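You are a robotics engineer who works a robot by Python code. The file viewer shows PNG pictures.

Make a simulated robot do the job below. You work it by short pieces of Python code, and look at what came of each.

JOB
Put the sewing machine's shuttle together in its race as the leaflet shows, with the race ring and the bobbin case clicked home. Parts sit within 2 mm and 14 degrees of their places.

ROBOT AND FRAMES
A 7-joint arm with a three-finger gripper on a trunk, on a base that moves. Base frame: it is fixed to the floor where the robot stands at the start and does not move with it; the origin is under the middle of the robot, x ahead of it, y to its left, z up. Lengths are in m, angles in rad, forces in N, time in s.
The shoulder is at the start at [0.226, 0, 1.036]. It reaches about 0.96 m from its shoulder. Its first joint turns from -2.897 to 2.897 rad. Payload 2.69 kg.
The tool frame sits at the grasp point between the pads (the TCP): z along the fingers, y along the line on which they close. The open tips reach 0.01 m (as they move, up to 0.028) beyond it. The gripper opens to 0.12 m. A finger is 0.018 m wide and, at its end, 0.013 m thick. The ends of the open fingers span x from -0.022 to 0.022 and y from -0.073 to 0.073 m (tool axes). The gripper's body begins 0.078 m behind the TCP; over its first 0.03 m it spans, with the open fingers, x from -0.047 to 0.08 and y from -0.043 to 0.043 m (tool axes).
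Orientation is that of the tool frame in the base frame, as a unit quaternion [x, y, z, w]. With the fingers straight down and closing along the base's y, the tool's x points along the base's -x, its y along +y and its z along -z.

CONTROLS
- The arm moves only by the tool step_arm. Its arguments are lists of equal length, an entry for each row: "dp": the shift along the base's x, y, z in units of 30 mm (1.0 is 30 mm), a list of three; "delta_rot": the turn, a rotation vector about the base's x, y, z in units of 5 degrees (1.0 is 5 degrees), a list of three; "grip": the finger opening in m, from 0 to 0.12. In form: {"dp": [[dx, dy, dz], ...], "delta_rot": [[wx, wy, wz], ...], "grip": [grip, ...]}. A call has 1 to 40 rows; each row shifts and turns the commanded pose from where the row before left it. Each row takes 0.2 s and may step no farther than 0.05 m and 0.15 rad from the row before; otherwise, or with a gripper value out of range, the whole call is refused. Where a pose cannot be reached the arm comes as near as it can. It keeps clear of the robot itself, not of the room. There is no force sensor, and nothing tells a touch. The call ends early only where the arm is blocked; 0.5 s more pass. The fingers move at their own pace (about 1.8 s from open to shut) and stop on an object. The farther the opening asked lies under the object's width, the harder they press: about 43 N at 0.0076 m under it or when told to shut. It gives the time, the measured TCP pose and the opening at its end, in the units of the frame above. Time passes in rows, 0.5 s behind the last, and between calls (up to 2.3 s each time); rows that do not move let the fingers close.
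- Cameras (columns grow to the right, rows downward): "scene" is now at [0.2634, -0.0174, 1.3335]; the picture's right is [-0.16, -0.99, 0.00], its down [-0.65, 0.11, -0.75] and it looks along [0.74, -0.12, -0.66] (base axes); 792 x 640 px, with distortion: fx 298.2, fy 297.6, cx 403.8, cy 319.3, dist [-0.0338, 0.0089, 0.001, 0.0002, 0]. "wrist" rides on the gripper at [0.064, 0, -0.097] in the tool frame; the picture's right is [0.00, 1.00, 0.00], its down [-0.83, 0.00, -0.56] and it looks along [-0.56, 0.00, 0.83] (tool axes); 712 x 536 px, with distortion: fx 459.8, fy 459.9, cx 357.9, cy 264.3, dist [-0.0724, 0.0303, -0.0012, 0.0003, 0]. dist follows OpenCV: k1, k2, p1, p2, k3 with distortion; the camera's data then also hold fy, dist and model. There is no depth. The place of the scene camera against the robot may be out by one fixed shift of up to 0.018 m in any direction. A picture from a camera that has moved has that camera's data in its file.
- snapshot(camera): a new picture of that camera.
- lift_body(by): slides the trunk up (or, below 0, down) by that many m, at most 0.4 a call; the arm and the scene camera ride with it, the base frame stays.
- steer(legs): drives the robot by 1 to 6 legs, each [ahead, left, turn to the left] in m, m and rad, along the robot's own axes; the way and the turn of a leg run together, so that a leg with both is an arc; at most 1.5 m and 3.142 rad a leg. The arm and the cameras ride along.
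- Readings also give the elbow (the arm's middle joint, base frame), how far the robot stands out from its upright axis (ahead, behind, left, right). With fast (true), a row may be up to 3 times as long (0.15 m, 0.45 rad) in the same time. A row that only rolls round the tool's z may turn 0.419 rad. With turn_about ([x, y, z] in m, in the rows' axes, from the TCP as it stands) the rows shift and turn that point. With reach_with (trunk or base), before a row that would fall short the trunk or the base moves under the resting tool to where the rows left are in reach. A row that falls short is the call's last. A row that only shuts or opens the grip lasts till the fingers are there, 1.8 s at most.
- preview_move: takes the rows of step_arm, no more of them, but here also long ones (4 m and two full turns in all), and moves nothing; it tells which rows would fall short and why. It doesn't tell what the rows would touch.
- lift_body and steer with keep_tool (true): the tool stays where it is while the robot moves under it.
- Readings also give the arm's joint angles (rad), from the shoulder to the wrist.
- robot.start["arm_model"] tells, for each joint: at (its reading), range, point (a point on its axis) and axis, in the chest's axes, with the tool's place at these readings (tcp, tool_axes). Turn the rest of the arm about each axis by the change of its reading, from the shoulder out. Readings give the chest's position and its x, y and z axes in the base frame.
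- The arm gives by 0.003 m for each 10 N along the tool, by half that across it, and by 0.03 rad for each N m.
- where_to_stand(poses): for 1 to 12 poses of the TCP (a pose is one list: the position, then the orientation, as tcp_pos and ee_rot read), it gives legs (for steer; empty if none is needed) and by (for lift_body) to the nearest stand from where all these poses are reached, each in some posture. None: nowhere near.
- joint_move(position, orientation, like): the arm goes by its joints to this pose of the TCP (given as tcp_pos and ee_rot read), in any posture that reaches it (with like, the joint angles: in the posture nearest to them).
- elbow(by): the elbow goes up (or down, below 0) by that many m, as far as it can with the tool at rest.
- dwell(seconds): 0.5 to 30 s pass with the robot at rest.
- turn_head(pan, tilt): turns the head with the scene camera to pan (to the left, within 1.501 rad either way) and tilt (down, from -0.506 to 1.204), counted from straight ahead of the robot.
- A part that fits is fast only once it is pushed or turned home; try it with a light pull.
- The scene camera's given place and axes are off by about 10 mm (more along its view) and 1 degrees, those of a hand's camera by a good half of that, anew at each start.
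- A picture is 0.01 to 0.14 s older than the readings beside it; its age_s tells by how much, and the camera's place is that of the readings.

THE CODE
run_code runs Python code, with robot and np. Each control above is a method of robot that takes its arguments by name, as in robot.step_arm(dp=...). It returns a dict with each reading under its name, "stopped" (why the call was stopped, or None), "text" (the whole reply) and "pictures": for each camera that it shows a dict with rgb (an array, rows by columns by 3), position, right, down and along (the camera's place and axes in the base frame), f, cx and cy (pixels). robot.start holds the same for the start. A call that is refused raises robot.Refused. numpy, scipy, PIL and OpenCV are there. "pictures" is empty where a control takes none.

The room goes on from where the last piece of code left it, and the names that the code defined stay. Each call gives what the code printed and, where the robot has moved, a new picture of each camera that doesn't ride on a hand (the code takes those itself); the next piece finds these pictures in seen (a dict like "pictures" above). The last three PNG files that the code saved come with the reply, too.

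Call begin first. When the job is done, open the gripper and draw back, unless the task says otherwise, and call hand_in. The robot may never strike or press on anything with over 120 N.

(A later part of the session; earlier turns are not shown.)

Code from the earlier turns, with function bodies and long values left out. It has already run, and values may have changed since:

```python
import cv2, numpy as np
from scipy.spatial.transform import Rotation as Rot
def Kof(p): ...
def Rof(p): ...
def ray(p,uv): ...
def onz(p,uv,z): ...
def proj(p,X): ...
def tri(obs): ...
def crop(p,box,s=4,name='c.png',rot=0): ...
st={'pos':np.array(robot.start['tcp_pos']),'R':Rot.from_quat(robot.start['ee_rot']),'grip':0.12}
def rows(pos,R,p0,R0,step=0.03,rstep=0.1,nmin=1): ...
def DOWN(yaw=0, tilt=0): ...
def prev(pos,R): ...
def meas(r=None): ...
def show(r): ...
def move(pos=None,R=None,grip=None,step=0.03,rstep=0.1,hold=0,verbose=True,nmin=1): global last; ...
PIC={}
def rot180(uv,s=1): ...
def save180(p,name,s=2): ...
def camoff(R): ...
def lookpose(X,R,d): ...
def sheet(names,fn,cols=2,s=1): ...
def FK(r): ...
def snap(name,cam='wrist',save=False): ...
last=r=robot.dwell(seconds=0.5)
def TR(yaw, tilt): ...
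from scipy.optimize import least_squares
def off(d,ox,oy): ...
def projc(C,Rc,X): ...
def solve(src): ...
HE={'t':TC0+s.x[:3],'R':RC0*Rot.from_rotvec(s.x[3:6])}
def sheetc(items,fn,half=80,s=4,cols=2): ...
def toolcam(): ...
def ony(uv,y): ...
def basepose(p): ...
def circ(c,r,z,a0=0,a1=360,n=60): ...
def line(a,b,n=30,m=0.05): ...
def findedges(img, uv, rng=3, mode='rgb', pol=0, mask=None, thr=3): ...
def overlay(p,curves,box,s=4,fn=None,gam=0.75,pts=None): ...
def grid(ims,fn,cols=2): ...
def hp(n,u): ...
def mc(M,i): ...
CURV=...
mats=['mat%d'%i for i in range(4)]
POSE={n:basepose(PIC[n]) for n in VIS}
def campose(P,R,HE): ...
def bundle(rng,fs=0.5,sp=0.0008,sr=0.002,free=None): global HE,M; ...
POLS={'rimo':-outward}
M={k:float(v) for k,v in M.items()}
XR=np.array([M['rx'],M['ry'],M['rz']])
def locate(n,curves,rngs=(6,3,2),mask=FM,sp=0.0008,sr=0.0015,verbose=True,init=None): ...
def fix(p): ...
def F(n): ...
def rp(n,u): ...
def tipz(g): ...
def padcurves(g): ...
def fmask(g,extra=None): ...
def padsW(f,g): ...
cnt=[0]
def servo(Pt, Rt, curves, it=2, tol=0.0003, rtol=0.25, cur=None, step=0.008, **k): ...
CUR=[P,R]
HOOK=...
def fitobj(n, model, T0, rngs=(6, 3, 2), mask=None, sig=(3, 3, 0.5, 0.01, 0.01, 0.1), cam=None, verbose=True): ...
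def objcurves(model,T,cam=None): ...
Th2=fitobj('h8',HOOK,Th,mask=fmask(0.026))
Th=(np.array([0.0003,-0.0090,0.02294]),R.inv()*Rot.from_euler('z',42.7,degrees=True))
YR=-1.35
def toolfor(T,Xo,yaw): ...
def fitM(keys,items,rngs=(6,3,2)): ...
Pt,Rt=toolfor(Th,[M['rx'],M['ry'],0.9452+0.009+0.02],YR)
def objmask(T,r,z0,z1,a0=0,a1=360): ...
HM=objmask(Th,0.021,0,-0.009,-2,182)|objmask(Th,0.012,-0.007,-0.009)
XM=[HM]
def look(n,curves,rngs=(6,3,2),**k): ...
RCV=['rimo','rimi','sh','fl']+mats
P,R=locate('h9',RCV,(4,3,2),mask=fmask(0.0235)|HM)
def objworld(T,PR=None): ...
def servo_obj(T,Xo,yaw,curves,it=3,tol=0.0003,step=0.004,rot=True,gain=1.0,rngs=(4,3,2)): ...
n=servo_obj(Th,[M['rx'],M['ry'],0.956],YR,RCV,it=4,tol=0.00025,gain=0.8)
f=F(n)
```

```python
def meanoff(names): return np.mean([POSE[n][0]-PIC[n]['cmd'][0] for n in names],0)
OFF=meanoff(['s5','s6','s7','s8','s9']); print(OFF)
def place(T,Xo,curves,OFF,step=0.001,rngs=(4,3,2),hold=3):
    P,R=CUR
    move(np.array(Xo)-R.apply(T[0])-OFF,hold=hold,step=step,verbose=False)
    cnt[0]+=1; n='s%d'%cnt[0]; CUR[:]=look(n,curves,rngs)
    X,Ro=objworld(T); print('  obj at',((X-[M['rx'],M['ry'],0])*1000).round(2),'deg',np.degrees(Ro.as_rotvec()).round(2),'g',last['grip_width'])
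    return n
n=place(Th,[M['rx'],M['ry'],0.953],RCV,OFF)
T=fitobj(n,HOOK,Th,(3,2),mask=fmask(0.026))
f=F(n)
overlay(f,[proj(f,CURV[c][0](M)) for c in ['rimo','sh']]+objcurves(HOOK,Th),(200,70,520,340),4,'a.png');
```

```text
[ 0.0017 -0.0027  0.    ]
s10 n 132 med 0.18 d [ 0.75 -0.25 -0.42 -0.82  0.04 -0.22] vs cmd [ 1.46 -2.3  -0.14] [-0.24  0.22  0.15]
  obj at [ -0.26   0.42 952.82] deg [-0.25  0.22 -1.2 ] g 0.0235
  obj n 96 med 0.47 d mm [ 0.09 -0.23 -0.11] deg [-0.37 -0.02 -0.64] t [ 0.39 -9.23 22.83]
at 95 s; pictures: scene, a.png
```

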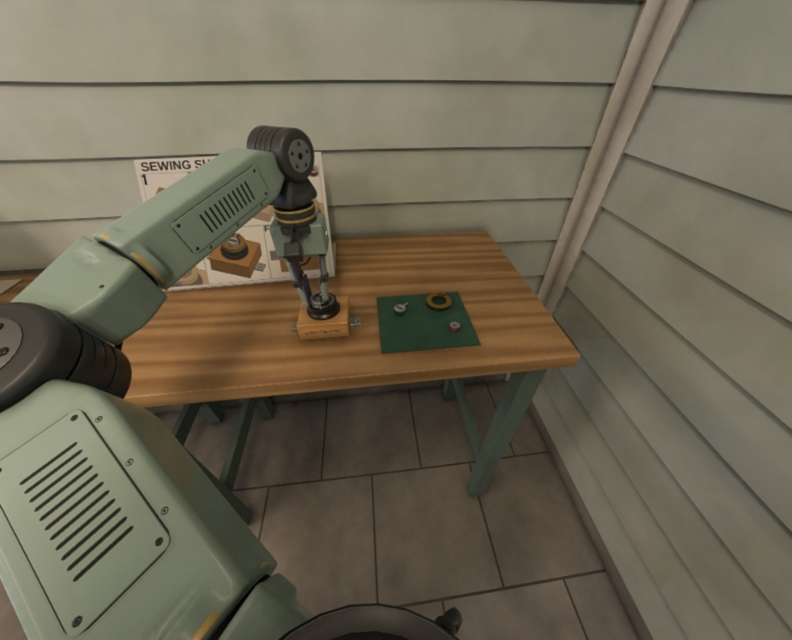

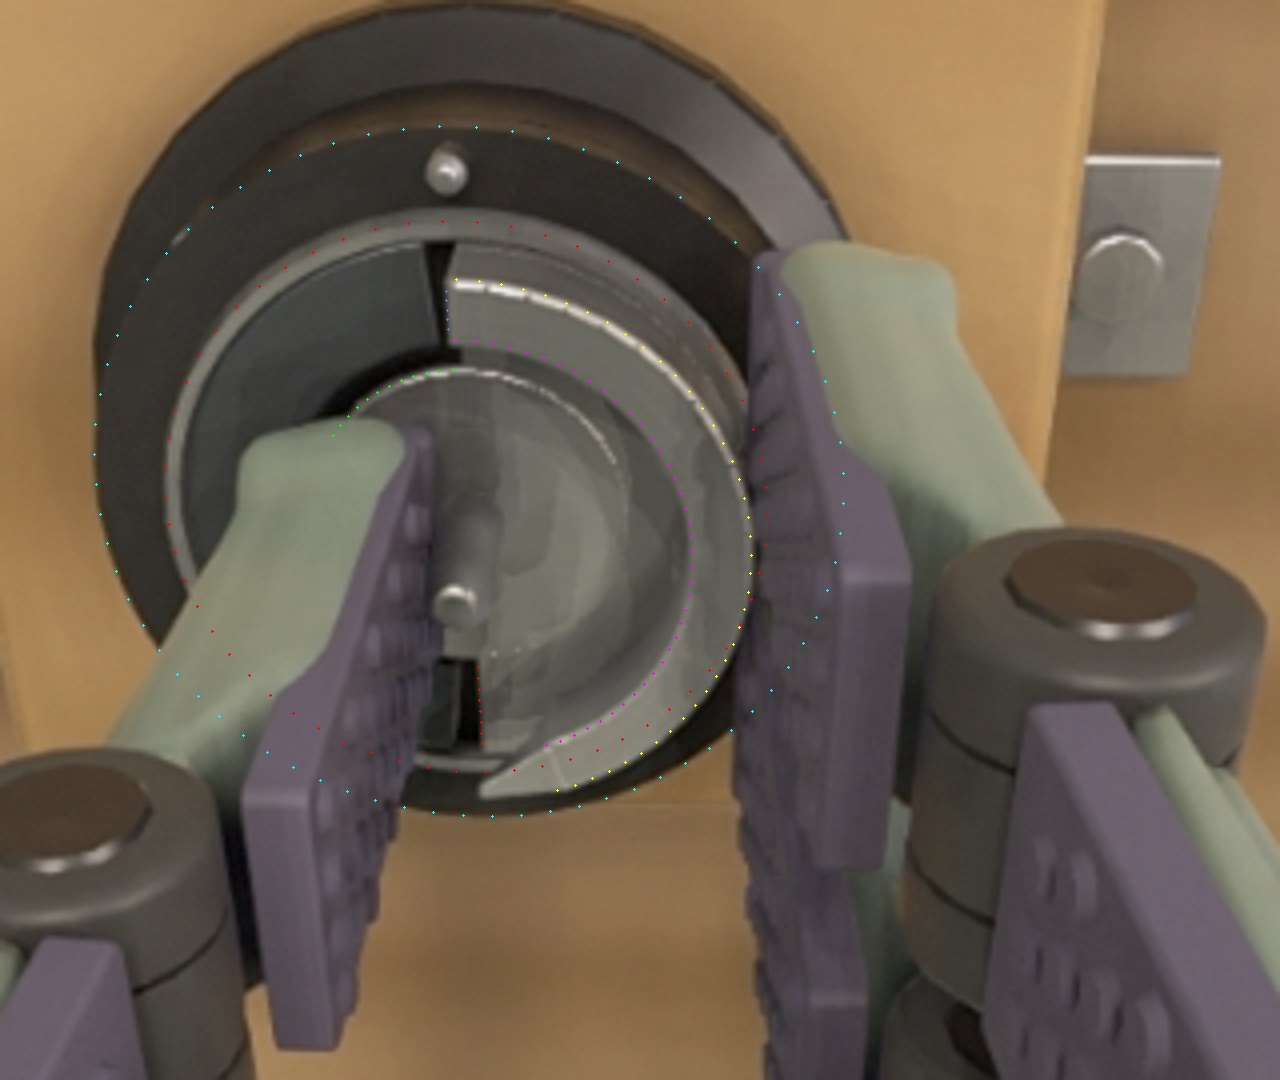

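```python
n=place(Th,[M['rx']+0.0001,M['ry']-0.0002,0.9505],RCV,OFF)
T=fitobj(n,HOOK,Th,(3,2),mask=fmask(0.026))
f=F(n)
overlay(f,[proj(f,CURV[c][0](M)) for c in ['rimo','sh']]+objcurves(HOOK,Th),(200,70,520,340),4,'a.png');
```

```text
s11 n 128 med 0.18 d [ 0.23  0.23  0.7  -1.2   0.78 -1.94] vs cmd [ 1.69 -2.31  0.53] [-0.3   0.23  0.17]
  obj at [  0.09   0.17 950.99] deg [-0.3   0.23 -1.18] g 0.0235
  obj n 96 med 0.5 d mm [ 0.07 -0.24 -0.09] deg [-0.4  -0.05 -0.61] t [ 0.37 -9.24 22.85]
at 96 s; pictures: scene, a.png
```

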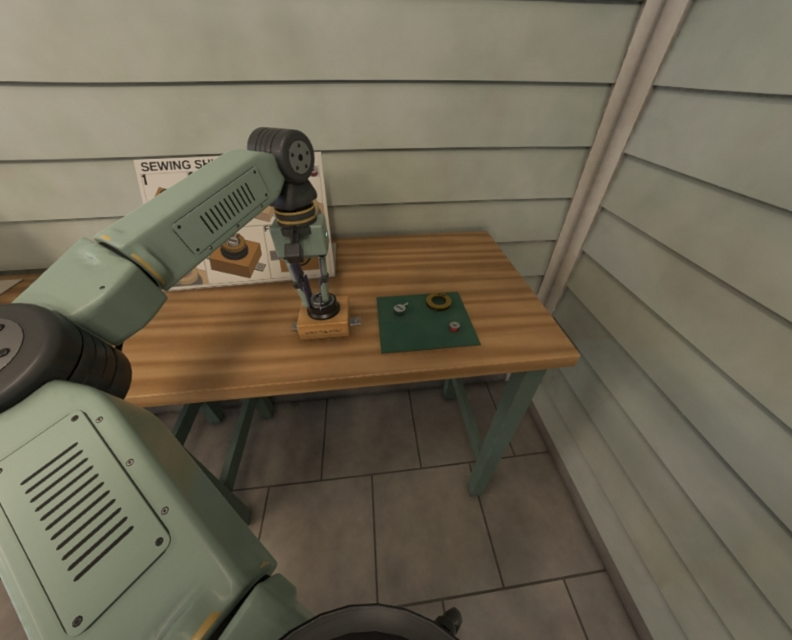

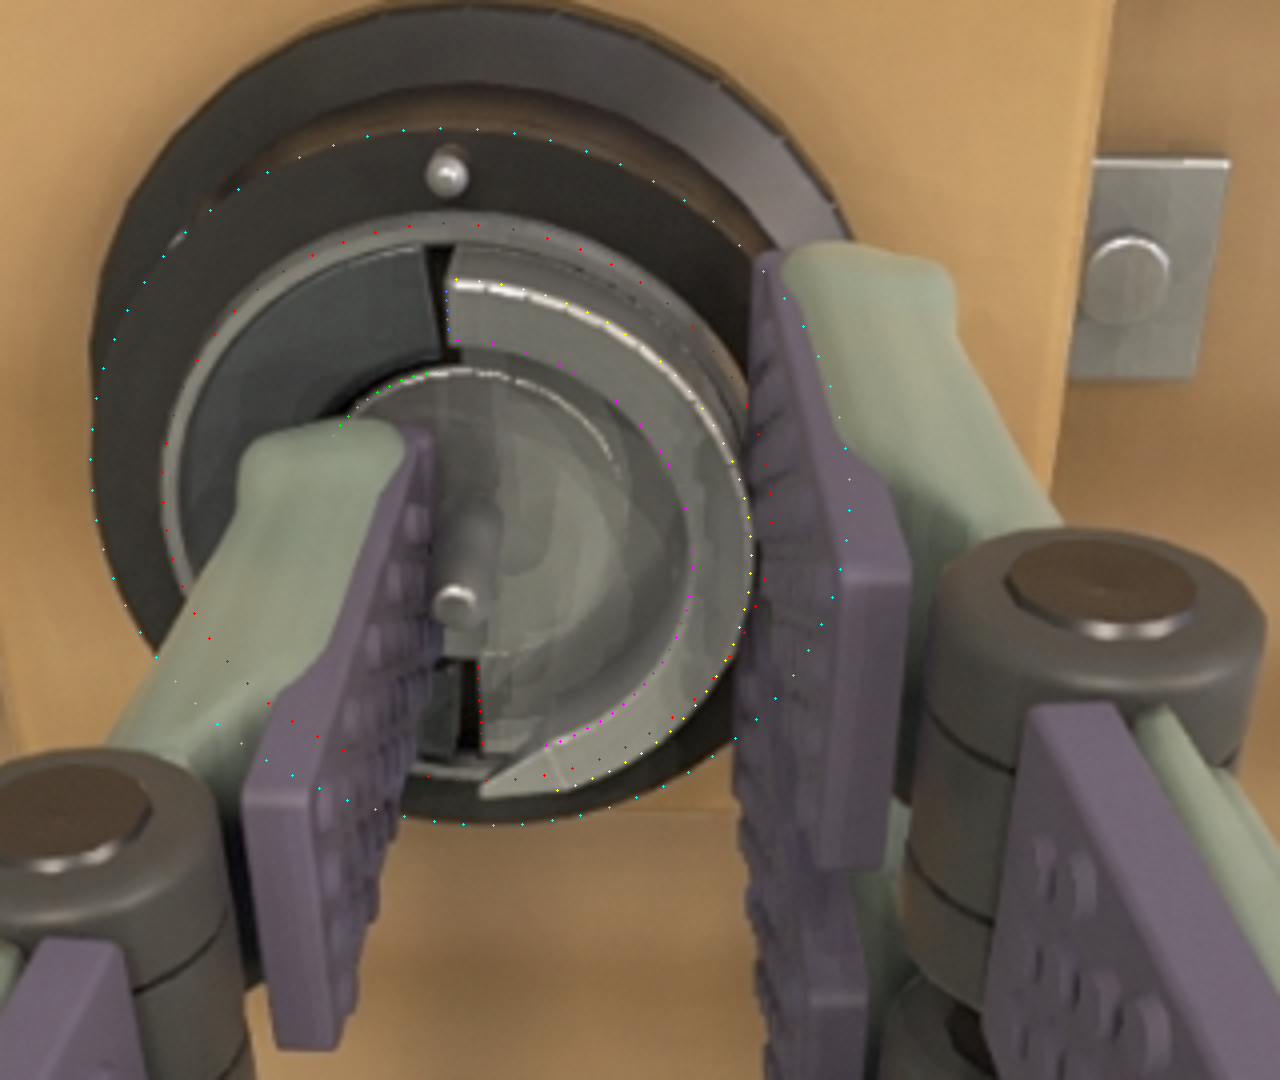

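```python
n=place(Th,[M['rx']+0.0001,M['ry']-0.0002,0.9499],RCV,OFF)
move(grip=0.031,hold=2)
snap('h10')
move(st['pos']+[0,0,0.025],step=0.005)
move(st['pos']+[0,0,0.02],grip=0.12,hold=6)
XM[0]=np.zeros_like(HM)
CURV['rimo2']=(lambda M:circ((M['rx'],M['ry']),M['rro'],M['rz'],190,350,30),'gray',POLS['rimo'])
RC2=['rimo2','sh','fl']+mats
R=DOWN(0,0); move(lookpose(XR,R,0.17),R,hold=3); look('h11',RC2)
R=DOWN(0,32); move(lookpose(XR+[0,0,0.005],R,0.175),R,hold=3); look('h12',RC2)
ims=[]
for n in ['h11','h12']:
    f=F(n); u=proj(f,XR)[0]
    T=fitobj(n,HOOK,(np.array([M['rx'],M['ry'],0.9493]),Rot.from_euler('z',YR,degrees=True)),(4,3,2),cam=f,sig=(1,1,2,0.02,0.02,0.1))
    ims.append(overlay(f,objcurves(HOOK,T,f),(u[0]-90,u[1]-90,u[0]+90,u[1]+90),4))
grid(ims,'a.png')
```

```text
s12 n 135 med 0.19 d [ 0.76  0.49 -0.56 -0.74  0.44 -1.54] vs cmd [ 1.43 -2.51  0.1 ] [-0.29  0.09  0.19]
  obj at [ -0.12  -0.01 949.96] deg [-0.29  0.09 -1.16] g 0.0235
t 97.8 tcp [0.7687 0.0833 0.9744] err [ 0.9621 -0.828   1.7002] rerr [-0.25  0.02 -0.13] g 0.0315 stop None q [-0.925, 1.78, 1.346, 1.497, 1.363, 1.799, 2.545]
t 99.5 tcp [0.7687 0.0815 0.9976] err [ 0.9621 -2.628  -0.0998] rerr [-0.25  0.02 -0.13] g 0.0315 stop None q [-0.909, 1.815, 1.323, 1.459, 1.339, 1.833, 2.553]
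t 101.0 tcp [0.7688 0.0833 1.0177] err [ 1.0621 -0.828   0.0002] rerr [-0.25  0.02 -0.36] g 0.12 stop None q [-0.901, 1.843, 1.304, 1.424, 1.323, 1.861, 2.574]
t 102.1 tcp [0.7392 0.0708 0.9906] err [ 0.9462 -1.5842  1.1168] rerr [-0.23  0.23 -0.34] g 0.12 stop None q [-0.976, 1.838, 1.337, 1.597, 1.286, 1.791, 2.461]
h11 n 186 med 0.14 d [ 1.53 -0.28  0.28  0.04  0.74  0.95] vs cmd [ 1.15 -1.35  0.15] [-0.15  0.18 -0.07]
t 104.0 tcp [0.7161 0.0703 0.9749] err [ 1.2276 -2.0842  1.2664] rerr [-0.08 -0.05 -0.14] g 0.12 stop None q [-1.304, 1.731, 1.248, 2.175, 1.693, 1.395, 2.217]
h12 n 170 med 0.14 d [-0.36  0.02  0.21 -1.86  1.13 -1.16] vs cmd [ 0.57 -2.2   0.99] [-0.2   0.03  0.17]
  obj n 103 med 0.41 d mm [-0.16  0.12 -0.48] deg [ 0.27 -0.15  0.75] t [768.61  72.5  948.82]
  obj n 102 med 0.52 d mm [ 0.87  0.35 -0.41] deg [-0.81  0.25  1.84] t [769.64  72.73 948.89]
at 104 s; pictures: scene, a.png
```

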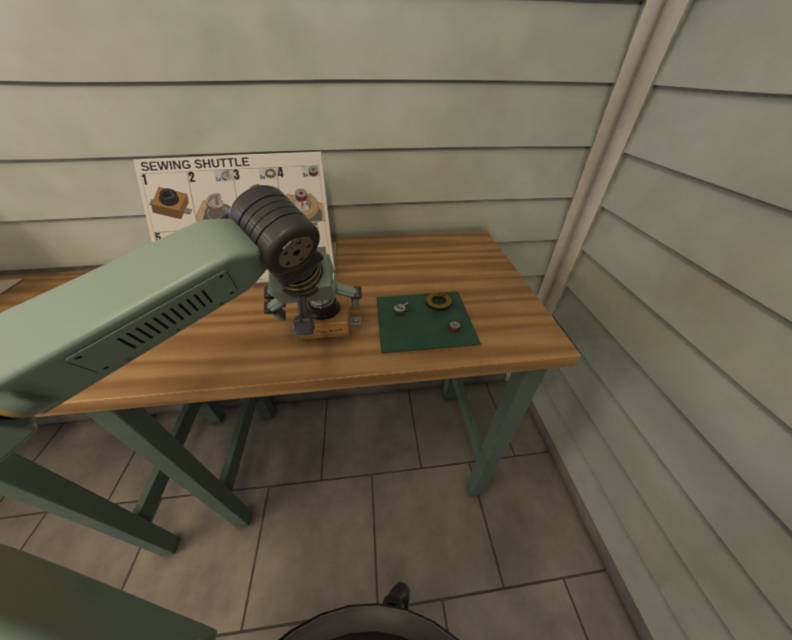

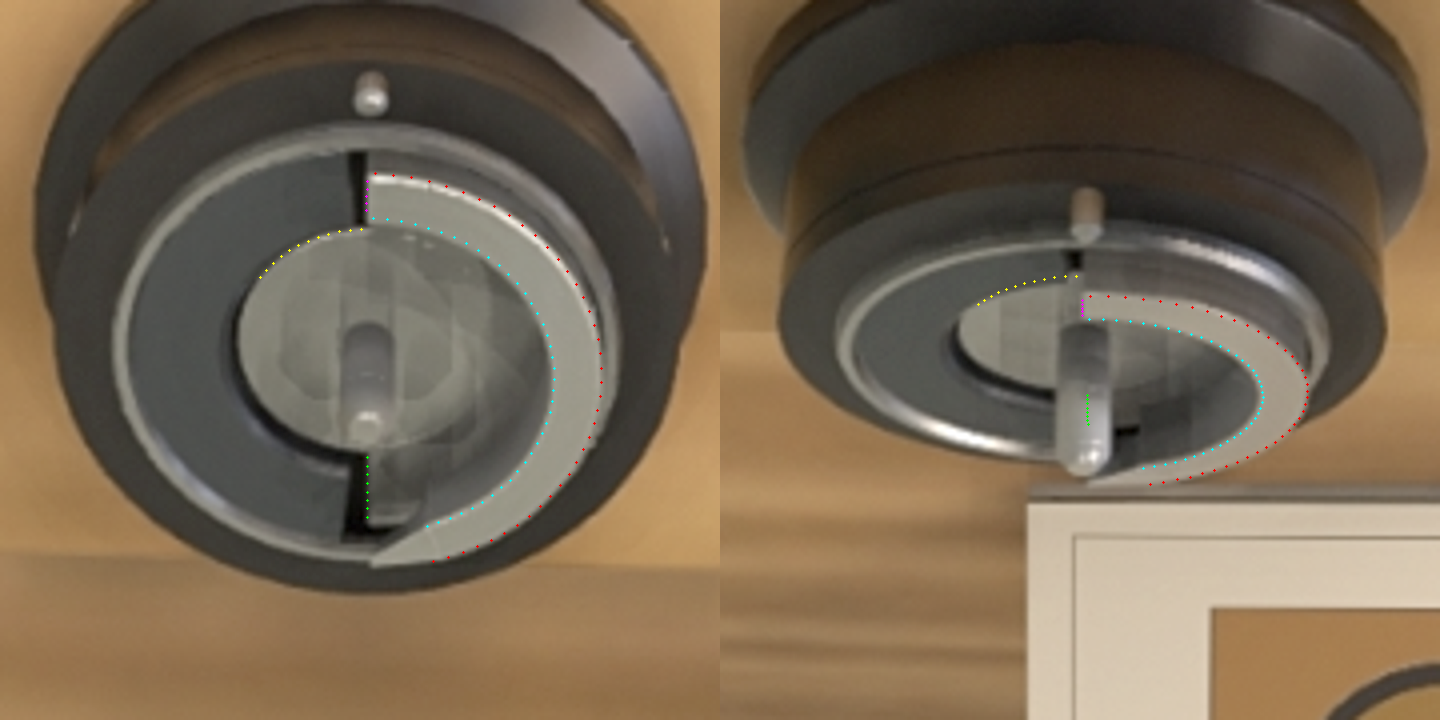

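```python
def oncyl(f,uv,c,r):
    d=ray(f,uv); o=f['position']; a=d[:2]@d[:2]; q=o[:2]-c; b=q@d[:2]; t=(-b-np.sqrt(b*b-a*(q@q-r*r)))/a
    X=o+t*d; return np.degrees(np.arctan2(X[1]-c[1],X[0]-c[0])),X[2]
f=F('ring2'); gc=np.array([M['gx'],M['gy']])
for u in [(330,121),(408,129),(331,171),(407,177)]:
    print(oncyl(f,((u[0]+.5)/4-.5+279,(u[1]+.5)/4-.5+181),gc,0.029))
move(st['pos']+[0,0,0.05])
YG=-30
MC=mats+['ringo','ringi','case','bob']
move([M['gx'],M['gy'],1.02],DOWN(YG,0),grip=0.08)
move([M['gx']-0.001,M['gy']+0.002,0.945],hold=3)
CUR[:]=look('g1',MC)
f=F('g1')
overlay(f,[proj(f,CURV[c][0](M)) for c in MC],(150,40,560,340),3,'a.png');
```

```text
(np.float64(158.20160199918638), np.float64(0.8825062113990907))
(np.float64(142.2831532228213), np.float64(0.8825007015451283))
(np.float64(157.96183155819168), np.float64(0.8886016182061485))
(np.float64(142.7106490277964), np.float64(0.8884236198747526))
t 104.9 tcp [0.7168 0.0695 1.0256] err [ 1.9276 -2.8842  1.9664] rerr [-0.08  0.09 -0.14] g 0.12 stop None q [-1.288, 1.796, 1.152, 2.101, 1.587, 1.449, 2.258]
t 107.1 tcp [ 0.8033 -0.1839  1.0215] err [ 1.848  -3.0949  1.5   ] rerr [ 0.07  0.69 -0.38] g 0.0797 stop None q [-0.29, 1.908, 1.449, 1.122, 1.306, 1.829, 2.784]
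t 108.3 tcp [ 0.8025 -0.1794  0.9447] err [ 2.048  -0.5949 -0.3   ] rerr [ 0.06  0.22 -0.27] g 0.0797 stop None q [-0.353, 1.81, 1.494, 1.267, 1.36, 1.716, 2.73]
g1 n 142 med 0.06 d [-0.07 -1.02  0.16  0.4  -0.15 -1.01] vs cmd [ 1.12 -0.71 -0.96] [-0.02  0.24  0.02]
at 108 s; pictures: scene, a.png
```

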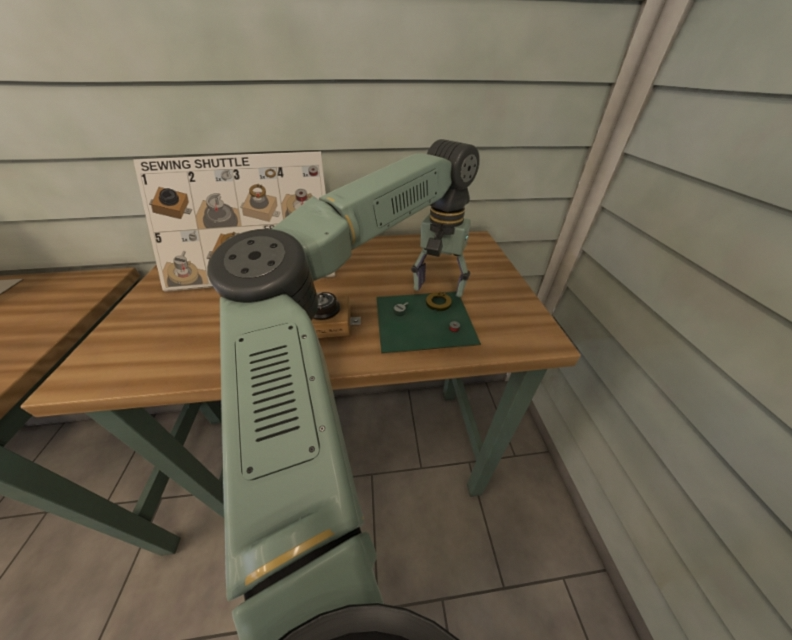

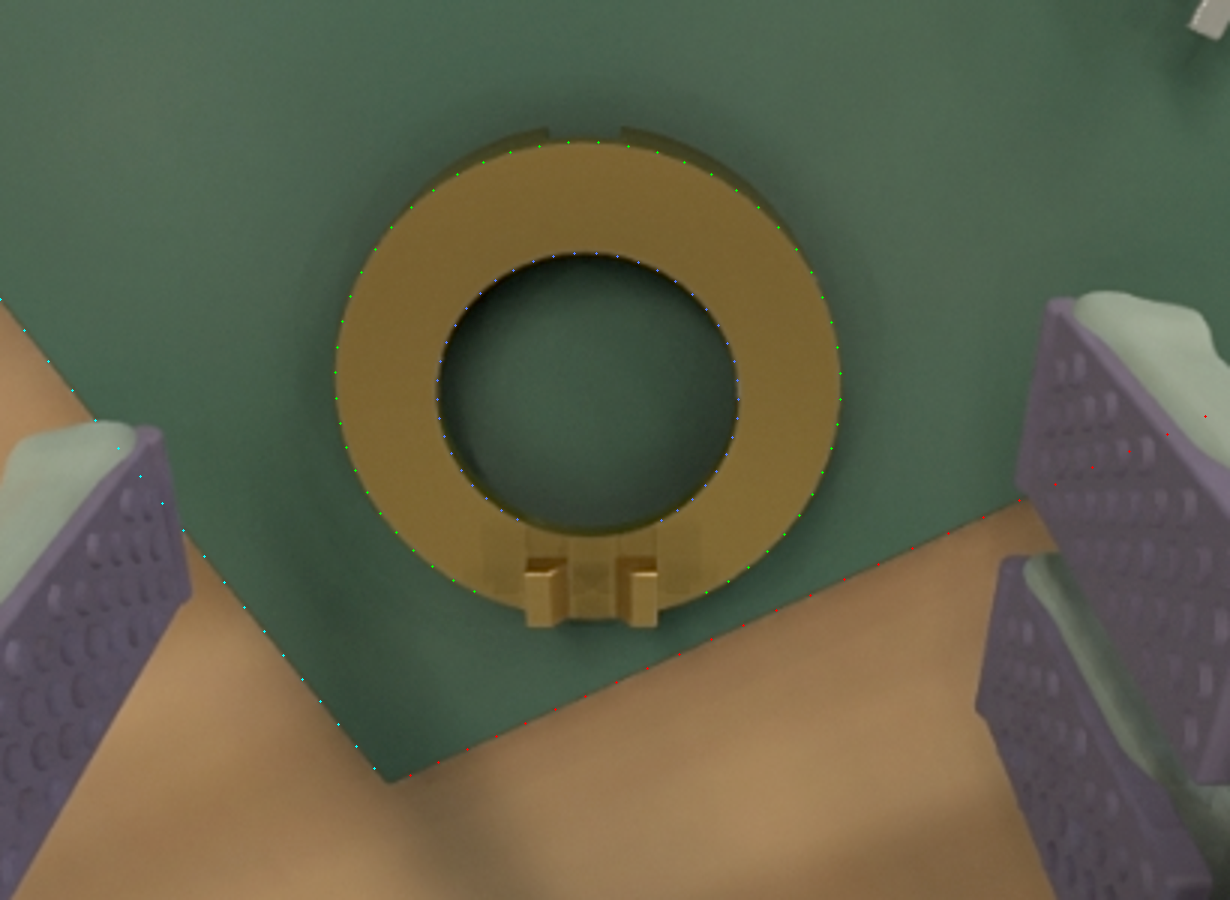

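```python
YG=-29.7
PG=np.array([M['gx'],M['gy'],0.8843+tipz(0.058)])
move(grip=0.07)
n=servo(PG+[0,0,0.012],DOWN(YG),MC,it=1)
n=servo(PG,DOWN(YG),MC,it=2,tol=0.0005,rtol=0.5)
move(grip=0.061,hold=1)
move(grip=0.051,hold=3)
P,R=look('g2',mats+['case','bob']); CUR[:]=[P,R]
RING=[(circ((0,0),M['gro'],0,22,338,80),'r',0),(circ((0,0),M['gri'],0,n=60),'r',0)]
for sg in (1,-1):
    RING.append((line((0.0222,sg*0.0081,0.005),(0.0275,sg*0.0081,0.005),6,0.1),'r',0))
Tg=(R.inv().apply(np.array([M['gx'],M['gy'],M['gz']])-P),R.inv()*Rot.from_euler('z',YG,degrees=True)); print(Tg[0])
T=fitobj('g2',RING,Tg,mask=fmask(0.06))
overlay(PIC['g2'],objcurves(RING,T),(180,70,520,350),4,'a.png');
```

```text
t 108.9 tcp [ 0.8025 -0.1794  0.9447] err [ 2.048  -0.5949 -0.3   ] rerr [ 0.06  0.22 -0.27] g 0.0701 stop None q [-0.353, 1.81, 1.494, 1.267, 1.36, 1.716, 2.73]
s13 n 131 med 0.08 d [-0.45 -1.54 -0.5  -0.31  0.33  0.34] vs cmd [ 1.82 -1.23 -1.2 ] [-0.04  0.03  0.26]
  servo err mm [ 0.7  -0.51 -0.24] deg [-0.01 -0.21  0.24] g 0.0701
s14 n 133 med 0.09 d [-0.06 -0.33 -1.18  0.97 -0.1  -0.73] vs cmd [ 1.61 -0.57 -1.36] [-0.02  0.06  0.17]
  servo err mm [-0.21  0.65 -0.15] deg [ 0.02  0.03 -0.09] g 0.0701
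s15 n 133 med 0.1 d [ 0.19 -0.83 -0.08 -0.45  1.58  0.6 ] vs cmd [ 1.15 -1.06 -0.32] [0.   0.05 0.08]
  servo err mm [-0.46 -0.49  1.04] deg [ 0.02 -0.01 -0.1 ] g 0.0701
t 113.0 tcp [ 0.8016 -0.1821  0.9126] err [ 1.7621 -1.866   0.3823] rerr [-0.02  0.06 -0.25] g 0.0607 stop None q [-0.361, 1.77, 1.522, 1.307, 1.391, 1.669, 2.705]
t 114.4 tcp [ 0.8016 -0.1819  0.9128] err [ 1.7621 -1.666   0.5823] rerr [-0.02  0.06 -0.25] g 0.0574 stop None q [-0.361, 1.77, 1.522, 1.307, 1.391, 1.669, 2.705]
g2 n 42 med 0.05 d [-0.6  -0.67  0.37 -0.74  0.37  0.86] vs cmd [ 1.07 -1.87 -0.18] [0.02 0.08 0.07]
[0.0002 0.0014 0.0204]
  obj n 131 med 0.1 d mm [ 0.02 -0.8   0.07] deg [ 0.03  0.09 -0.33] t [ 0.18  0.59 20.52]
at 114 s; pictures: scene, a.png
```

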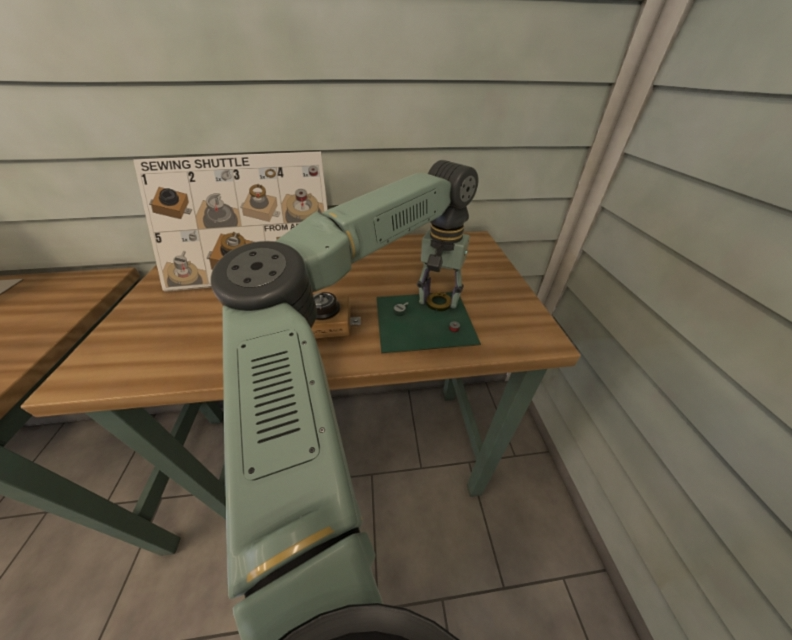

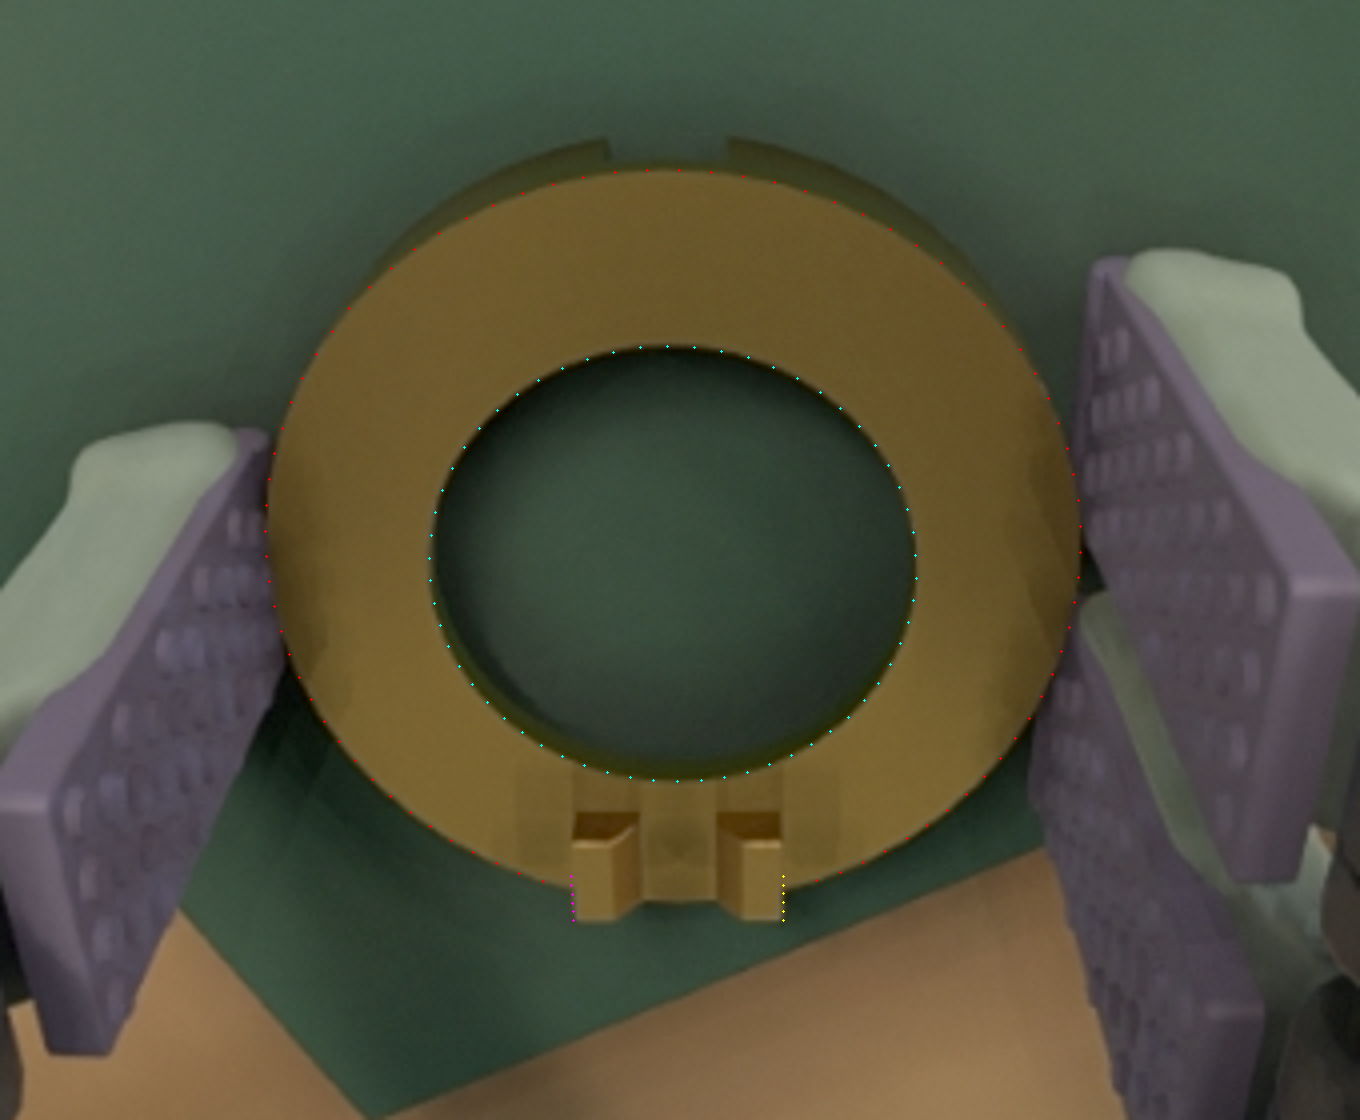

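```python
Tg=T
move(st['pos']+[0,0,0.03],step=0.006,hold=1); snap('g3')
T=fitobj('g3',RING,Tg,(3,2),mask=fmask(0.06))
def rw(M,x,y,z):
    a=np.radians(YR); return np.array([M['rx']+x*np.cos(a)-y*np.sin(a),M['ry']+x*np.sin(a)+y*np.cos(a),z])
M.update(kxn=-0.0115,kxf=0.0115,kyl=0.0715,kyr=-0.0715,kz=0.8825)
CURV['kln']=(lambda M:line(rw(M,M['kxn'],0.059,M['kz']),rw(M,M['kxn'],0.070,M['kz']),8),'rb',0)
CURV['klf']=(lambda M:line(rw(M,M['kxf'],0.059,M['kz']),rw(M,M['kxf'],0.070,M['kz']),8),'rb',0)
CURV['klo']=(lambda M:line(rw(M,-0.011,M['kyl'],M['kz']),rw(M,0.011,M['kyl'],M['kz']),14),'rb',0)
CURV['kro']=(lambda M:line(rw(M,-0.011,M['kyr'],M['kz']),rw(M,0.011,M['kyr'],M['kz']),14),'rb',0)
BK=['kln','klf','klo','kro']
fitM(['kxn','kxf','kyl','kyr'],[(n,c) for n in ['R1','R2','h9','h11','s5','s7','s9','s10','s11','s12'] for c in BK],(4,3,2))
Pt,Rt=toolfor(Tg,[M['rx'],M['ry'],0.972],YR); print(Pt)
move([st['pos'][0],st['pos'][1],1.02],step=0.02)
move([Pt[0]-OFF[0],Pt[1]-OFF[1],1.02],Rt,step=0.02,rstep=0.07)
move(Pt-OFF,step=0.008,hold=3)
XM[0]=objmask(Tg,0.029,0.0,-0.009)
RC3=['sh','fl']+mats+BK
CUR[:]=look('g4',RC3,(4,3,2))
X,Ro=objworld(Tg); print((X-[M['rx'],M['ry'],0])*1000,np.degrees(Ro.as_rotvec()))
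f=F('g4')
overlay(f,[proj(f,CURV[c][0](M)) for c in RC3]+objcurves(RING,Tg),(0,0,712,536),2,'a.png');
```

```text
t 116.0 tcp [ 0.7996 -0.1817  0.9428] err [-0.2379 -1.466   0.5823] rerr [-0.02  0.06 -0.25] g 0.0574 stop None q [-0.353, 1.808, 1.494, 1.283, 1.363, 1.71, 2.714]
  obj n 122 med 0.14 d mm [-0.02 -0.    0.05] deg [-0.04 -0.06 -0.18] t [ 0.16  0.59 20.57]
{'kxn': np.float64(-12.32), 'kxf': np.float64(12.05), 'kyl': np.float64(71.71), 'kyr': np.float64(-71.85)} med 0.1 415
[0.7689 0.0718 0.9925]
t 117.1 tcp [ 0.8019 -0.1799  1.0212] err [2.0621 0.334  1.2   ] rerr [-0.02  0.06 -0.25] g 0.0574 stop None q [-0.307, 1.908, 1.438, 1.148, 1.309, 1.824, 2.77]
t 120.2 tcp [0.7689 0.073  1.021 ] err [ 1.6875 -1.4749  1.    ] rerr [-0.16  0.4  -0.16] g 0.0574 stop None q [-0.892, 1.89, 1.349, 1.419, 1.274, 1.829, 2.573]
t 121.6 tcp [0.7677 0.0743 0.9936] err [ 0.4875 -0.1749  1.123 ] rerr [-0.16  0.4  -0.16] g 0.0574 stop None q [-0.911, 1.859, 1.384, 1.477, 1.292, 1.778, 2.555]
g4 n 127 med 0.11 d [ 0.85  0.22  0.46 -0.74  0.08 -0.93] vs cmd [ 0.38 -1.43 -0.23] [-0.11  0.25 -0.01]
[ -1.415    1.2322 971.7321] [-0.1112  0.253  -1.3606]
at 122 s; pictures: scene, a.png
```

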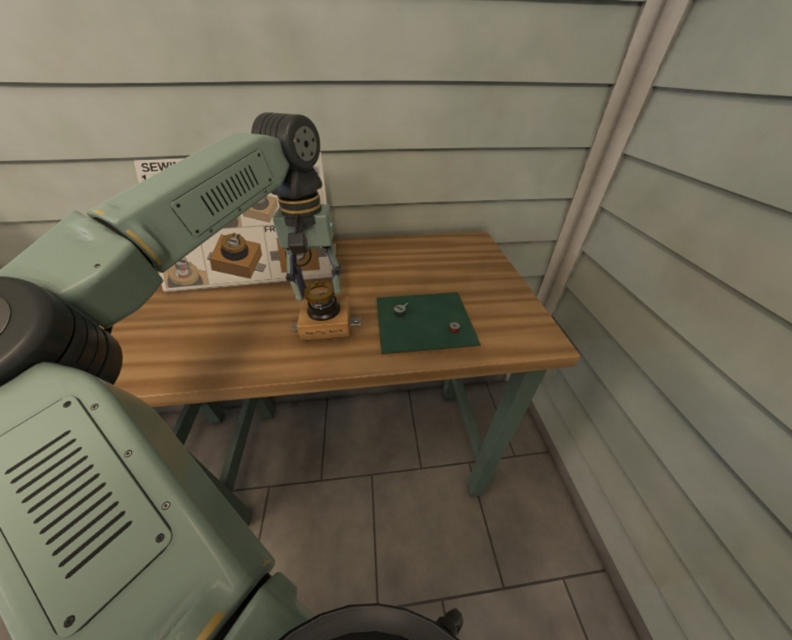

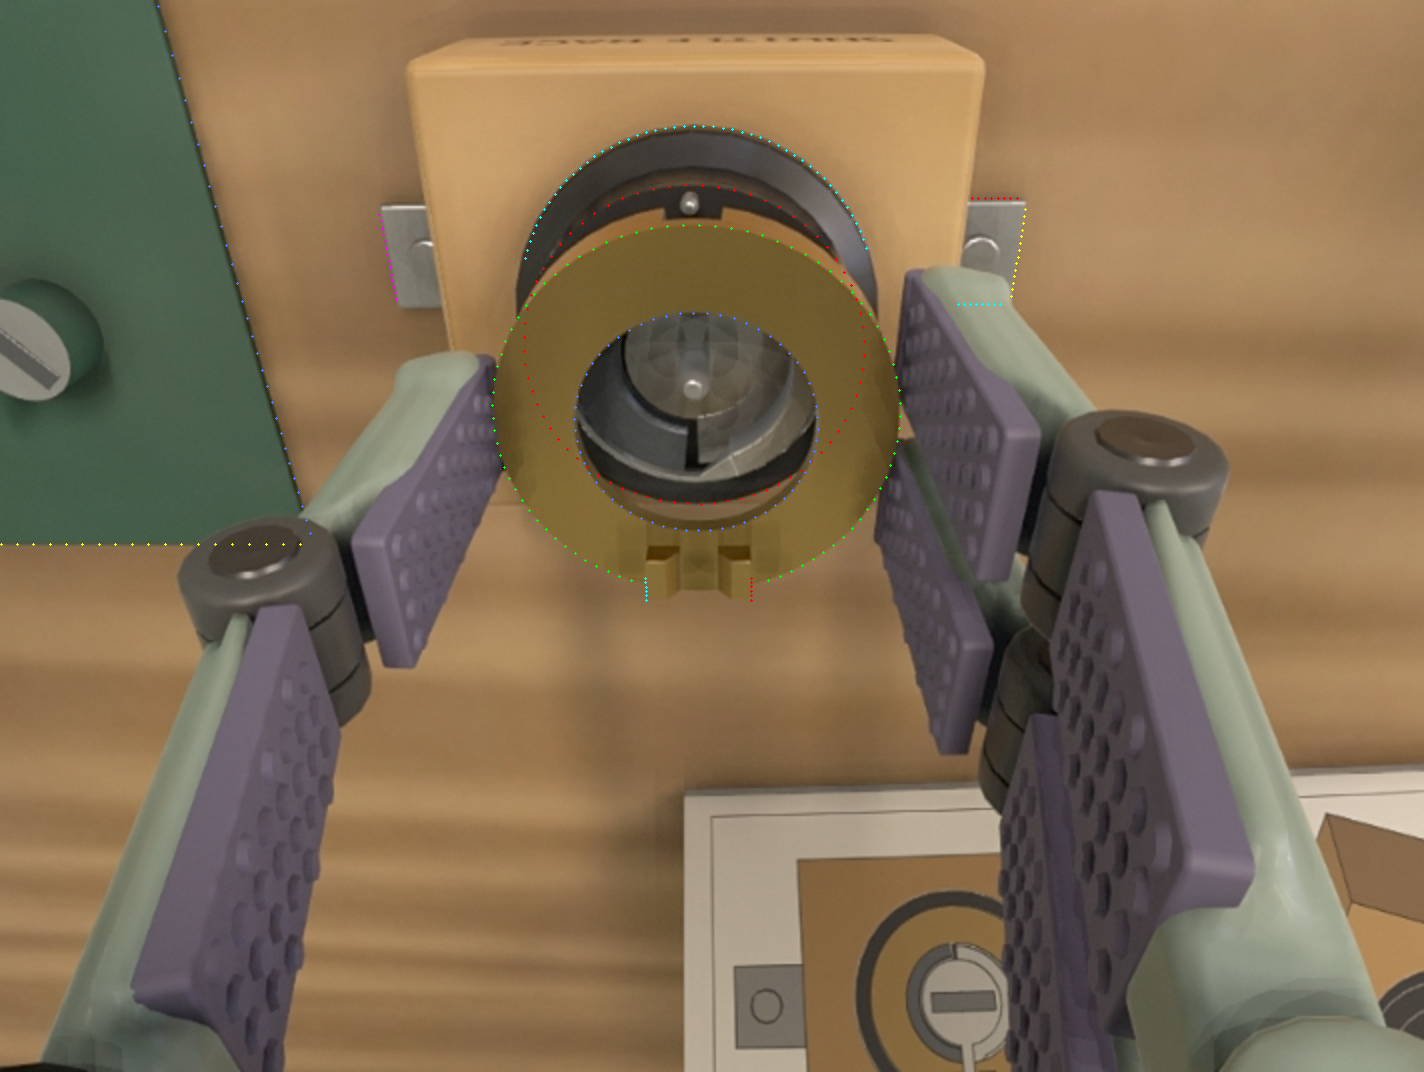

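```python
XC=np.array([M['rx'],M['ry'],0])
ns=['g4']
for z in [0.964,0.960,0.9575,0.9562]:
    OFF=meanoff(ns[-3:]); n=place(Tg,XC+[0,0,z],RC3,OFF,step=0.002); ns.append(n)
f=F(n)
overlay(f,[proj(f,CURV[c][0](M)) for c in ['fl','sh']]+objcurves(RING,Tg),(180,50,520,330),4,'a.png');
```

```text
s16 n 130 med 0.11 d [-0.09 -0.86 -0.79 -0.71 -0.01 -0.1 ] vs cmd [ 1.38 -1.55 -0.04] [-0.11  0.33 -0.02]
  obj at [  0.97  -0.11 964.18] deg [-0.11  0.33 -1.37] g 0.0574
s17 n 132 med 0.18 d [ 0.04 -1.18 -0.65 -1.54 -0.04 -0.44] vs cmd [ 1.82 -2.71  0.15] [-0.12  0.37  0.01]
  obj at [  0.92  -1.22 960.28] deg [-0.12  0.37 -1.34] g 0.0574
s18 n 120 med 0.14 d [ 0.43  0.44  0.04 -0.25  0.18 -0.93] vs cmd [ 1.37 -2.05 -0.03] [-0.13  0.35 -0.02]
  obj at [  0.18  -0.15 957.51] deg [-0.13  0.35 -1.37] g 0.0574
s19 n 118 med 0.14 d [ 0.22 -0.76  1.23 -0.43  0.46  0.31] vs cmd [ 1.84 -2.19 -0.  ] [-0.16  0.39 -0.05]
  obj at [  0.3   -0.1  956.17] deg [-0.16  0.39 -1.4 ] g 0.0574
at 126 s; pictures: scene, a.png
```

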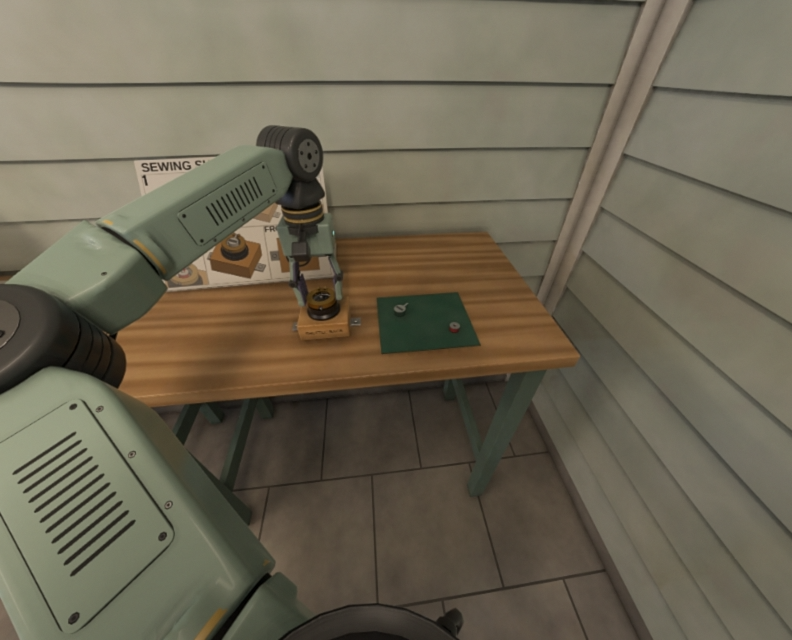

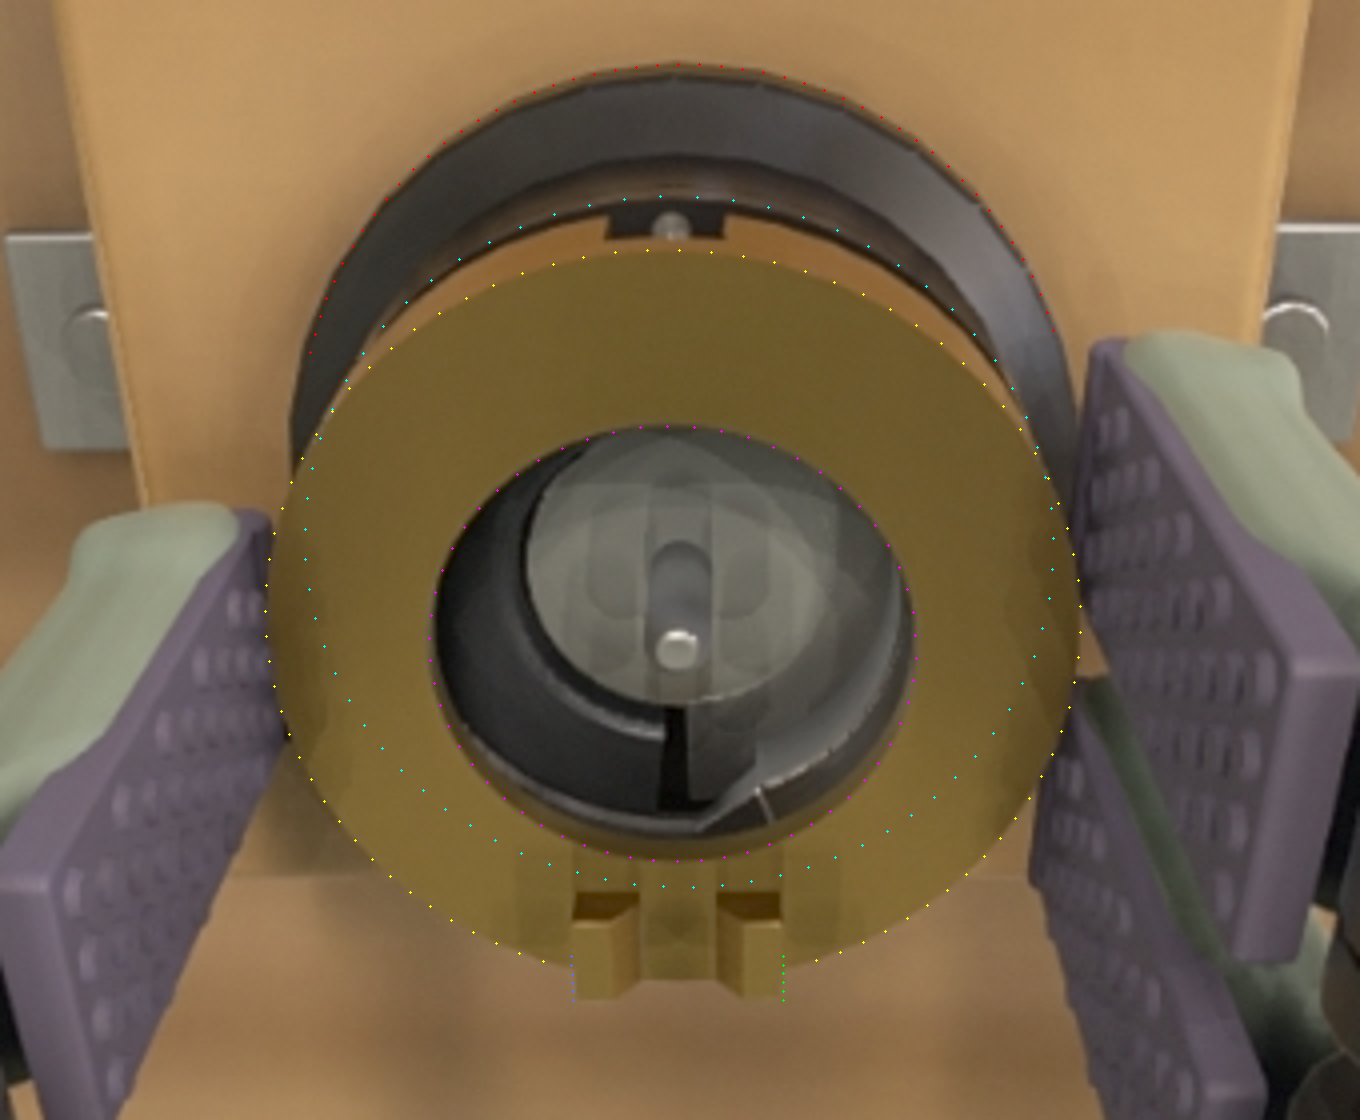

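```python
OFF=meanoff(ns[-4:]); print(OFF)
def ringstep(z):
    n=place(Tg,XC+[0,0,z],RC3,OFF,step=0.001)
    T=fitobj(n,RING,Tg,(4,2),mask=fmask(0.06),sig=(3,3,3,0.05,0.05,0.1))
    X,Ro=objworld(T); print('  >> cmd z',z,'ring at',((X-XC)*1000).round(2),np.degrees(Ro.as_rotvec()).round(2))
    return n,T
for z in [0.954,0.952,0.950]:
    n,T=ringstep(z)
f=F(n)
overlay(f,[proj(f,CURV[c][0](M)) for c in ['fl','sh']]+objcurves(RING,T),(180,50,520,330),4,'a.png');
```

```text
[ 0.0016 -0.0021  0.    ]
s20 n 112 med 0.11 d [ 0.9  -0.97  0.75 -0.38  1.75 -1.4 ] vs cmd [ 1.97 -2.36  0.62] [-0.13  0.36 -0.03]
  obj at [  0.38  -0.23 954.61] deg [-0.13  0.36 -1.38] g 0.0574
  obj n 115 med 0.23 d mm [-0.06 -0.03  0.14] deg [ 0.01 -0.02 -0.45] t [ 0.13  0.57 20.66]
  >> cmd z 0.954 ring at [  0.43  -0.26 954.47] [-0.14  0.34 -0.93]
s21 n 108 med 0.14 d [ 0.49  0.15  0.47 -0.04  1.57 -2.03] vs cmd [ 1.95 -2.24  0.33] [-0.04  0.36  0.  ]
  obj at [  0.35  -0.09 952.31] deg [-0.04  0.36 -1.35] g 0.0574
  obj n 117 med 0.2 d mm [-0.03 -0.03  0.08] deg [-0.08 -0.13 -0.49] t [ 0.16  0.56 20.6 ]
  >> cmd z 0.952 ring at [  0.37  -0.11 952.23] [ 0.04  0.23 -0.85]
s22 n 109 med 0.13 d [ 0.49  0.15  0.59  0.09  1.59 -2.19] vs cmd [ 1.91 -2.22  2.35] [-0.04  0.27 -0.01]
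  obj at [  0.34  -0.1  952.34] deg [-0.04  0.27 -1.36] g 0.0574
  obj n 117 med 0.21 d mm [-0.03 -0.02  0.07] deg [-0.03 -0.05 -0.52] t [ 0.16  0.57 20.59]
  >> cmd z 0.95 ring at [  0.37  -0.12 952.26] [-0.01  0.22 -0.84]
at 130 s; pictures: scene, a.png
```

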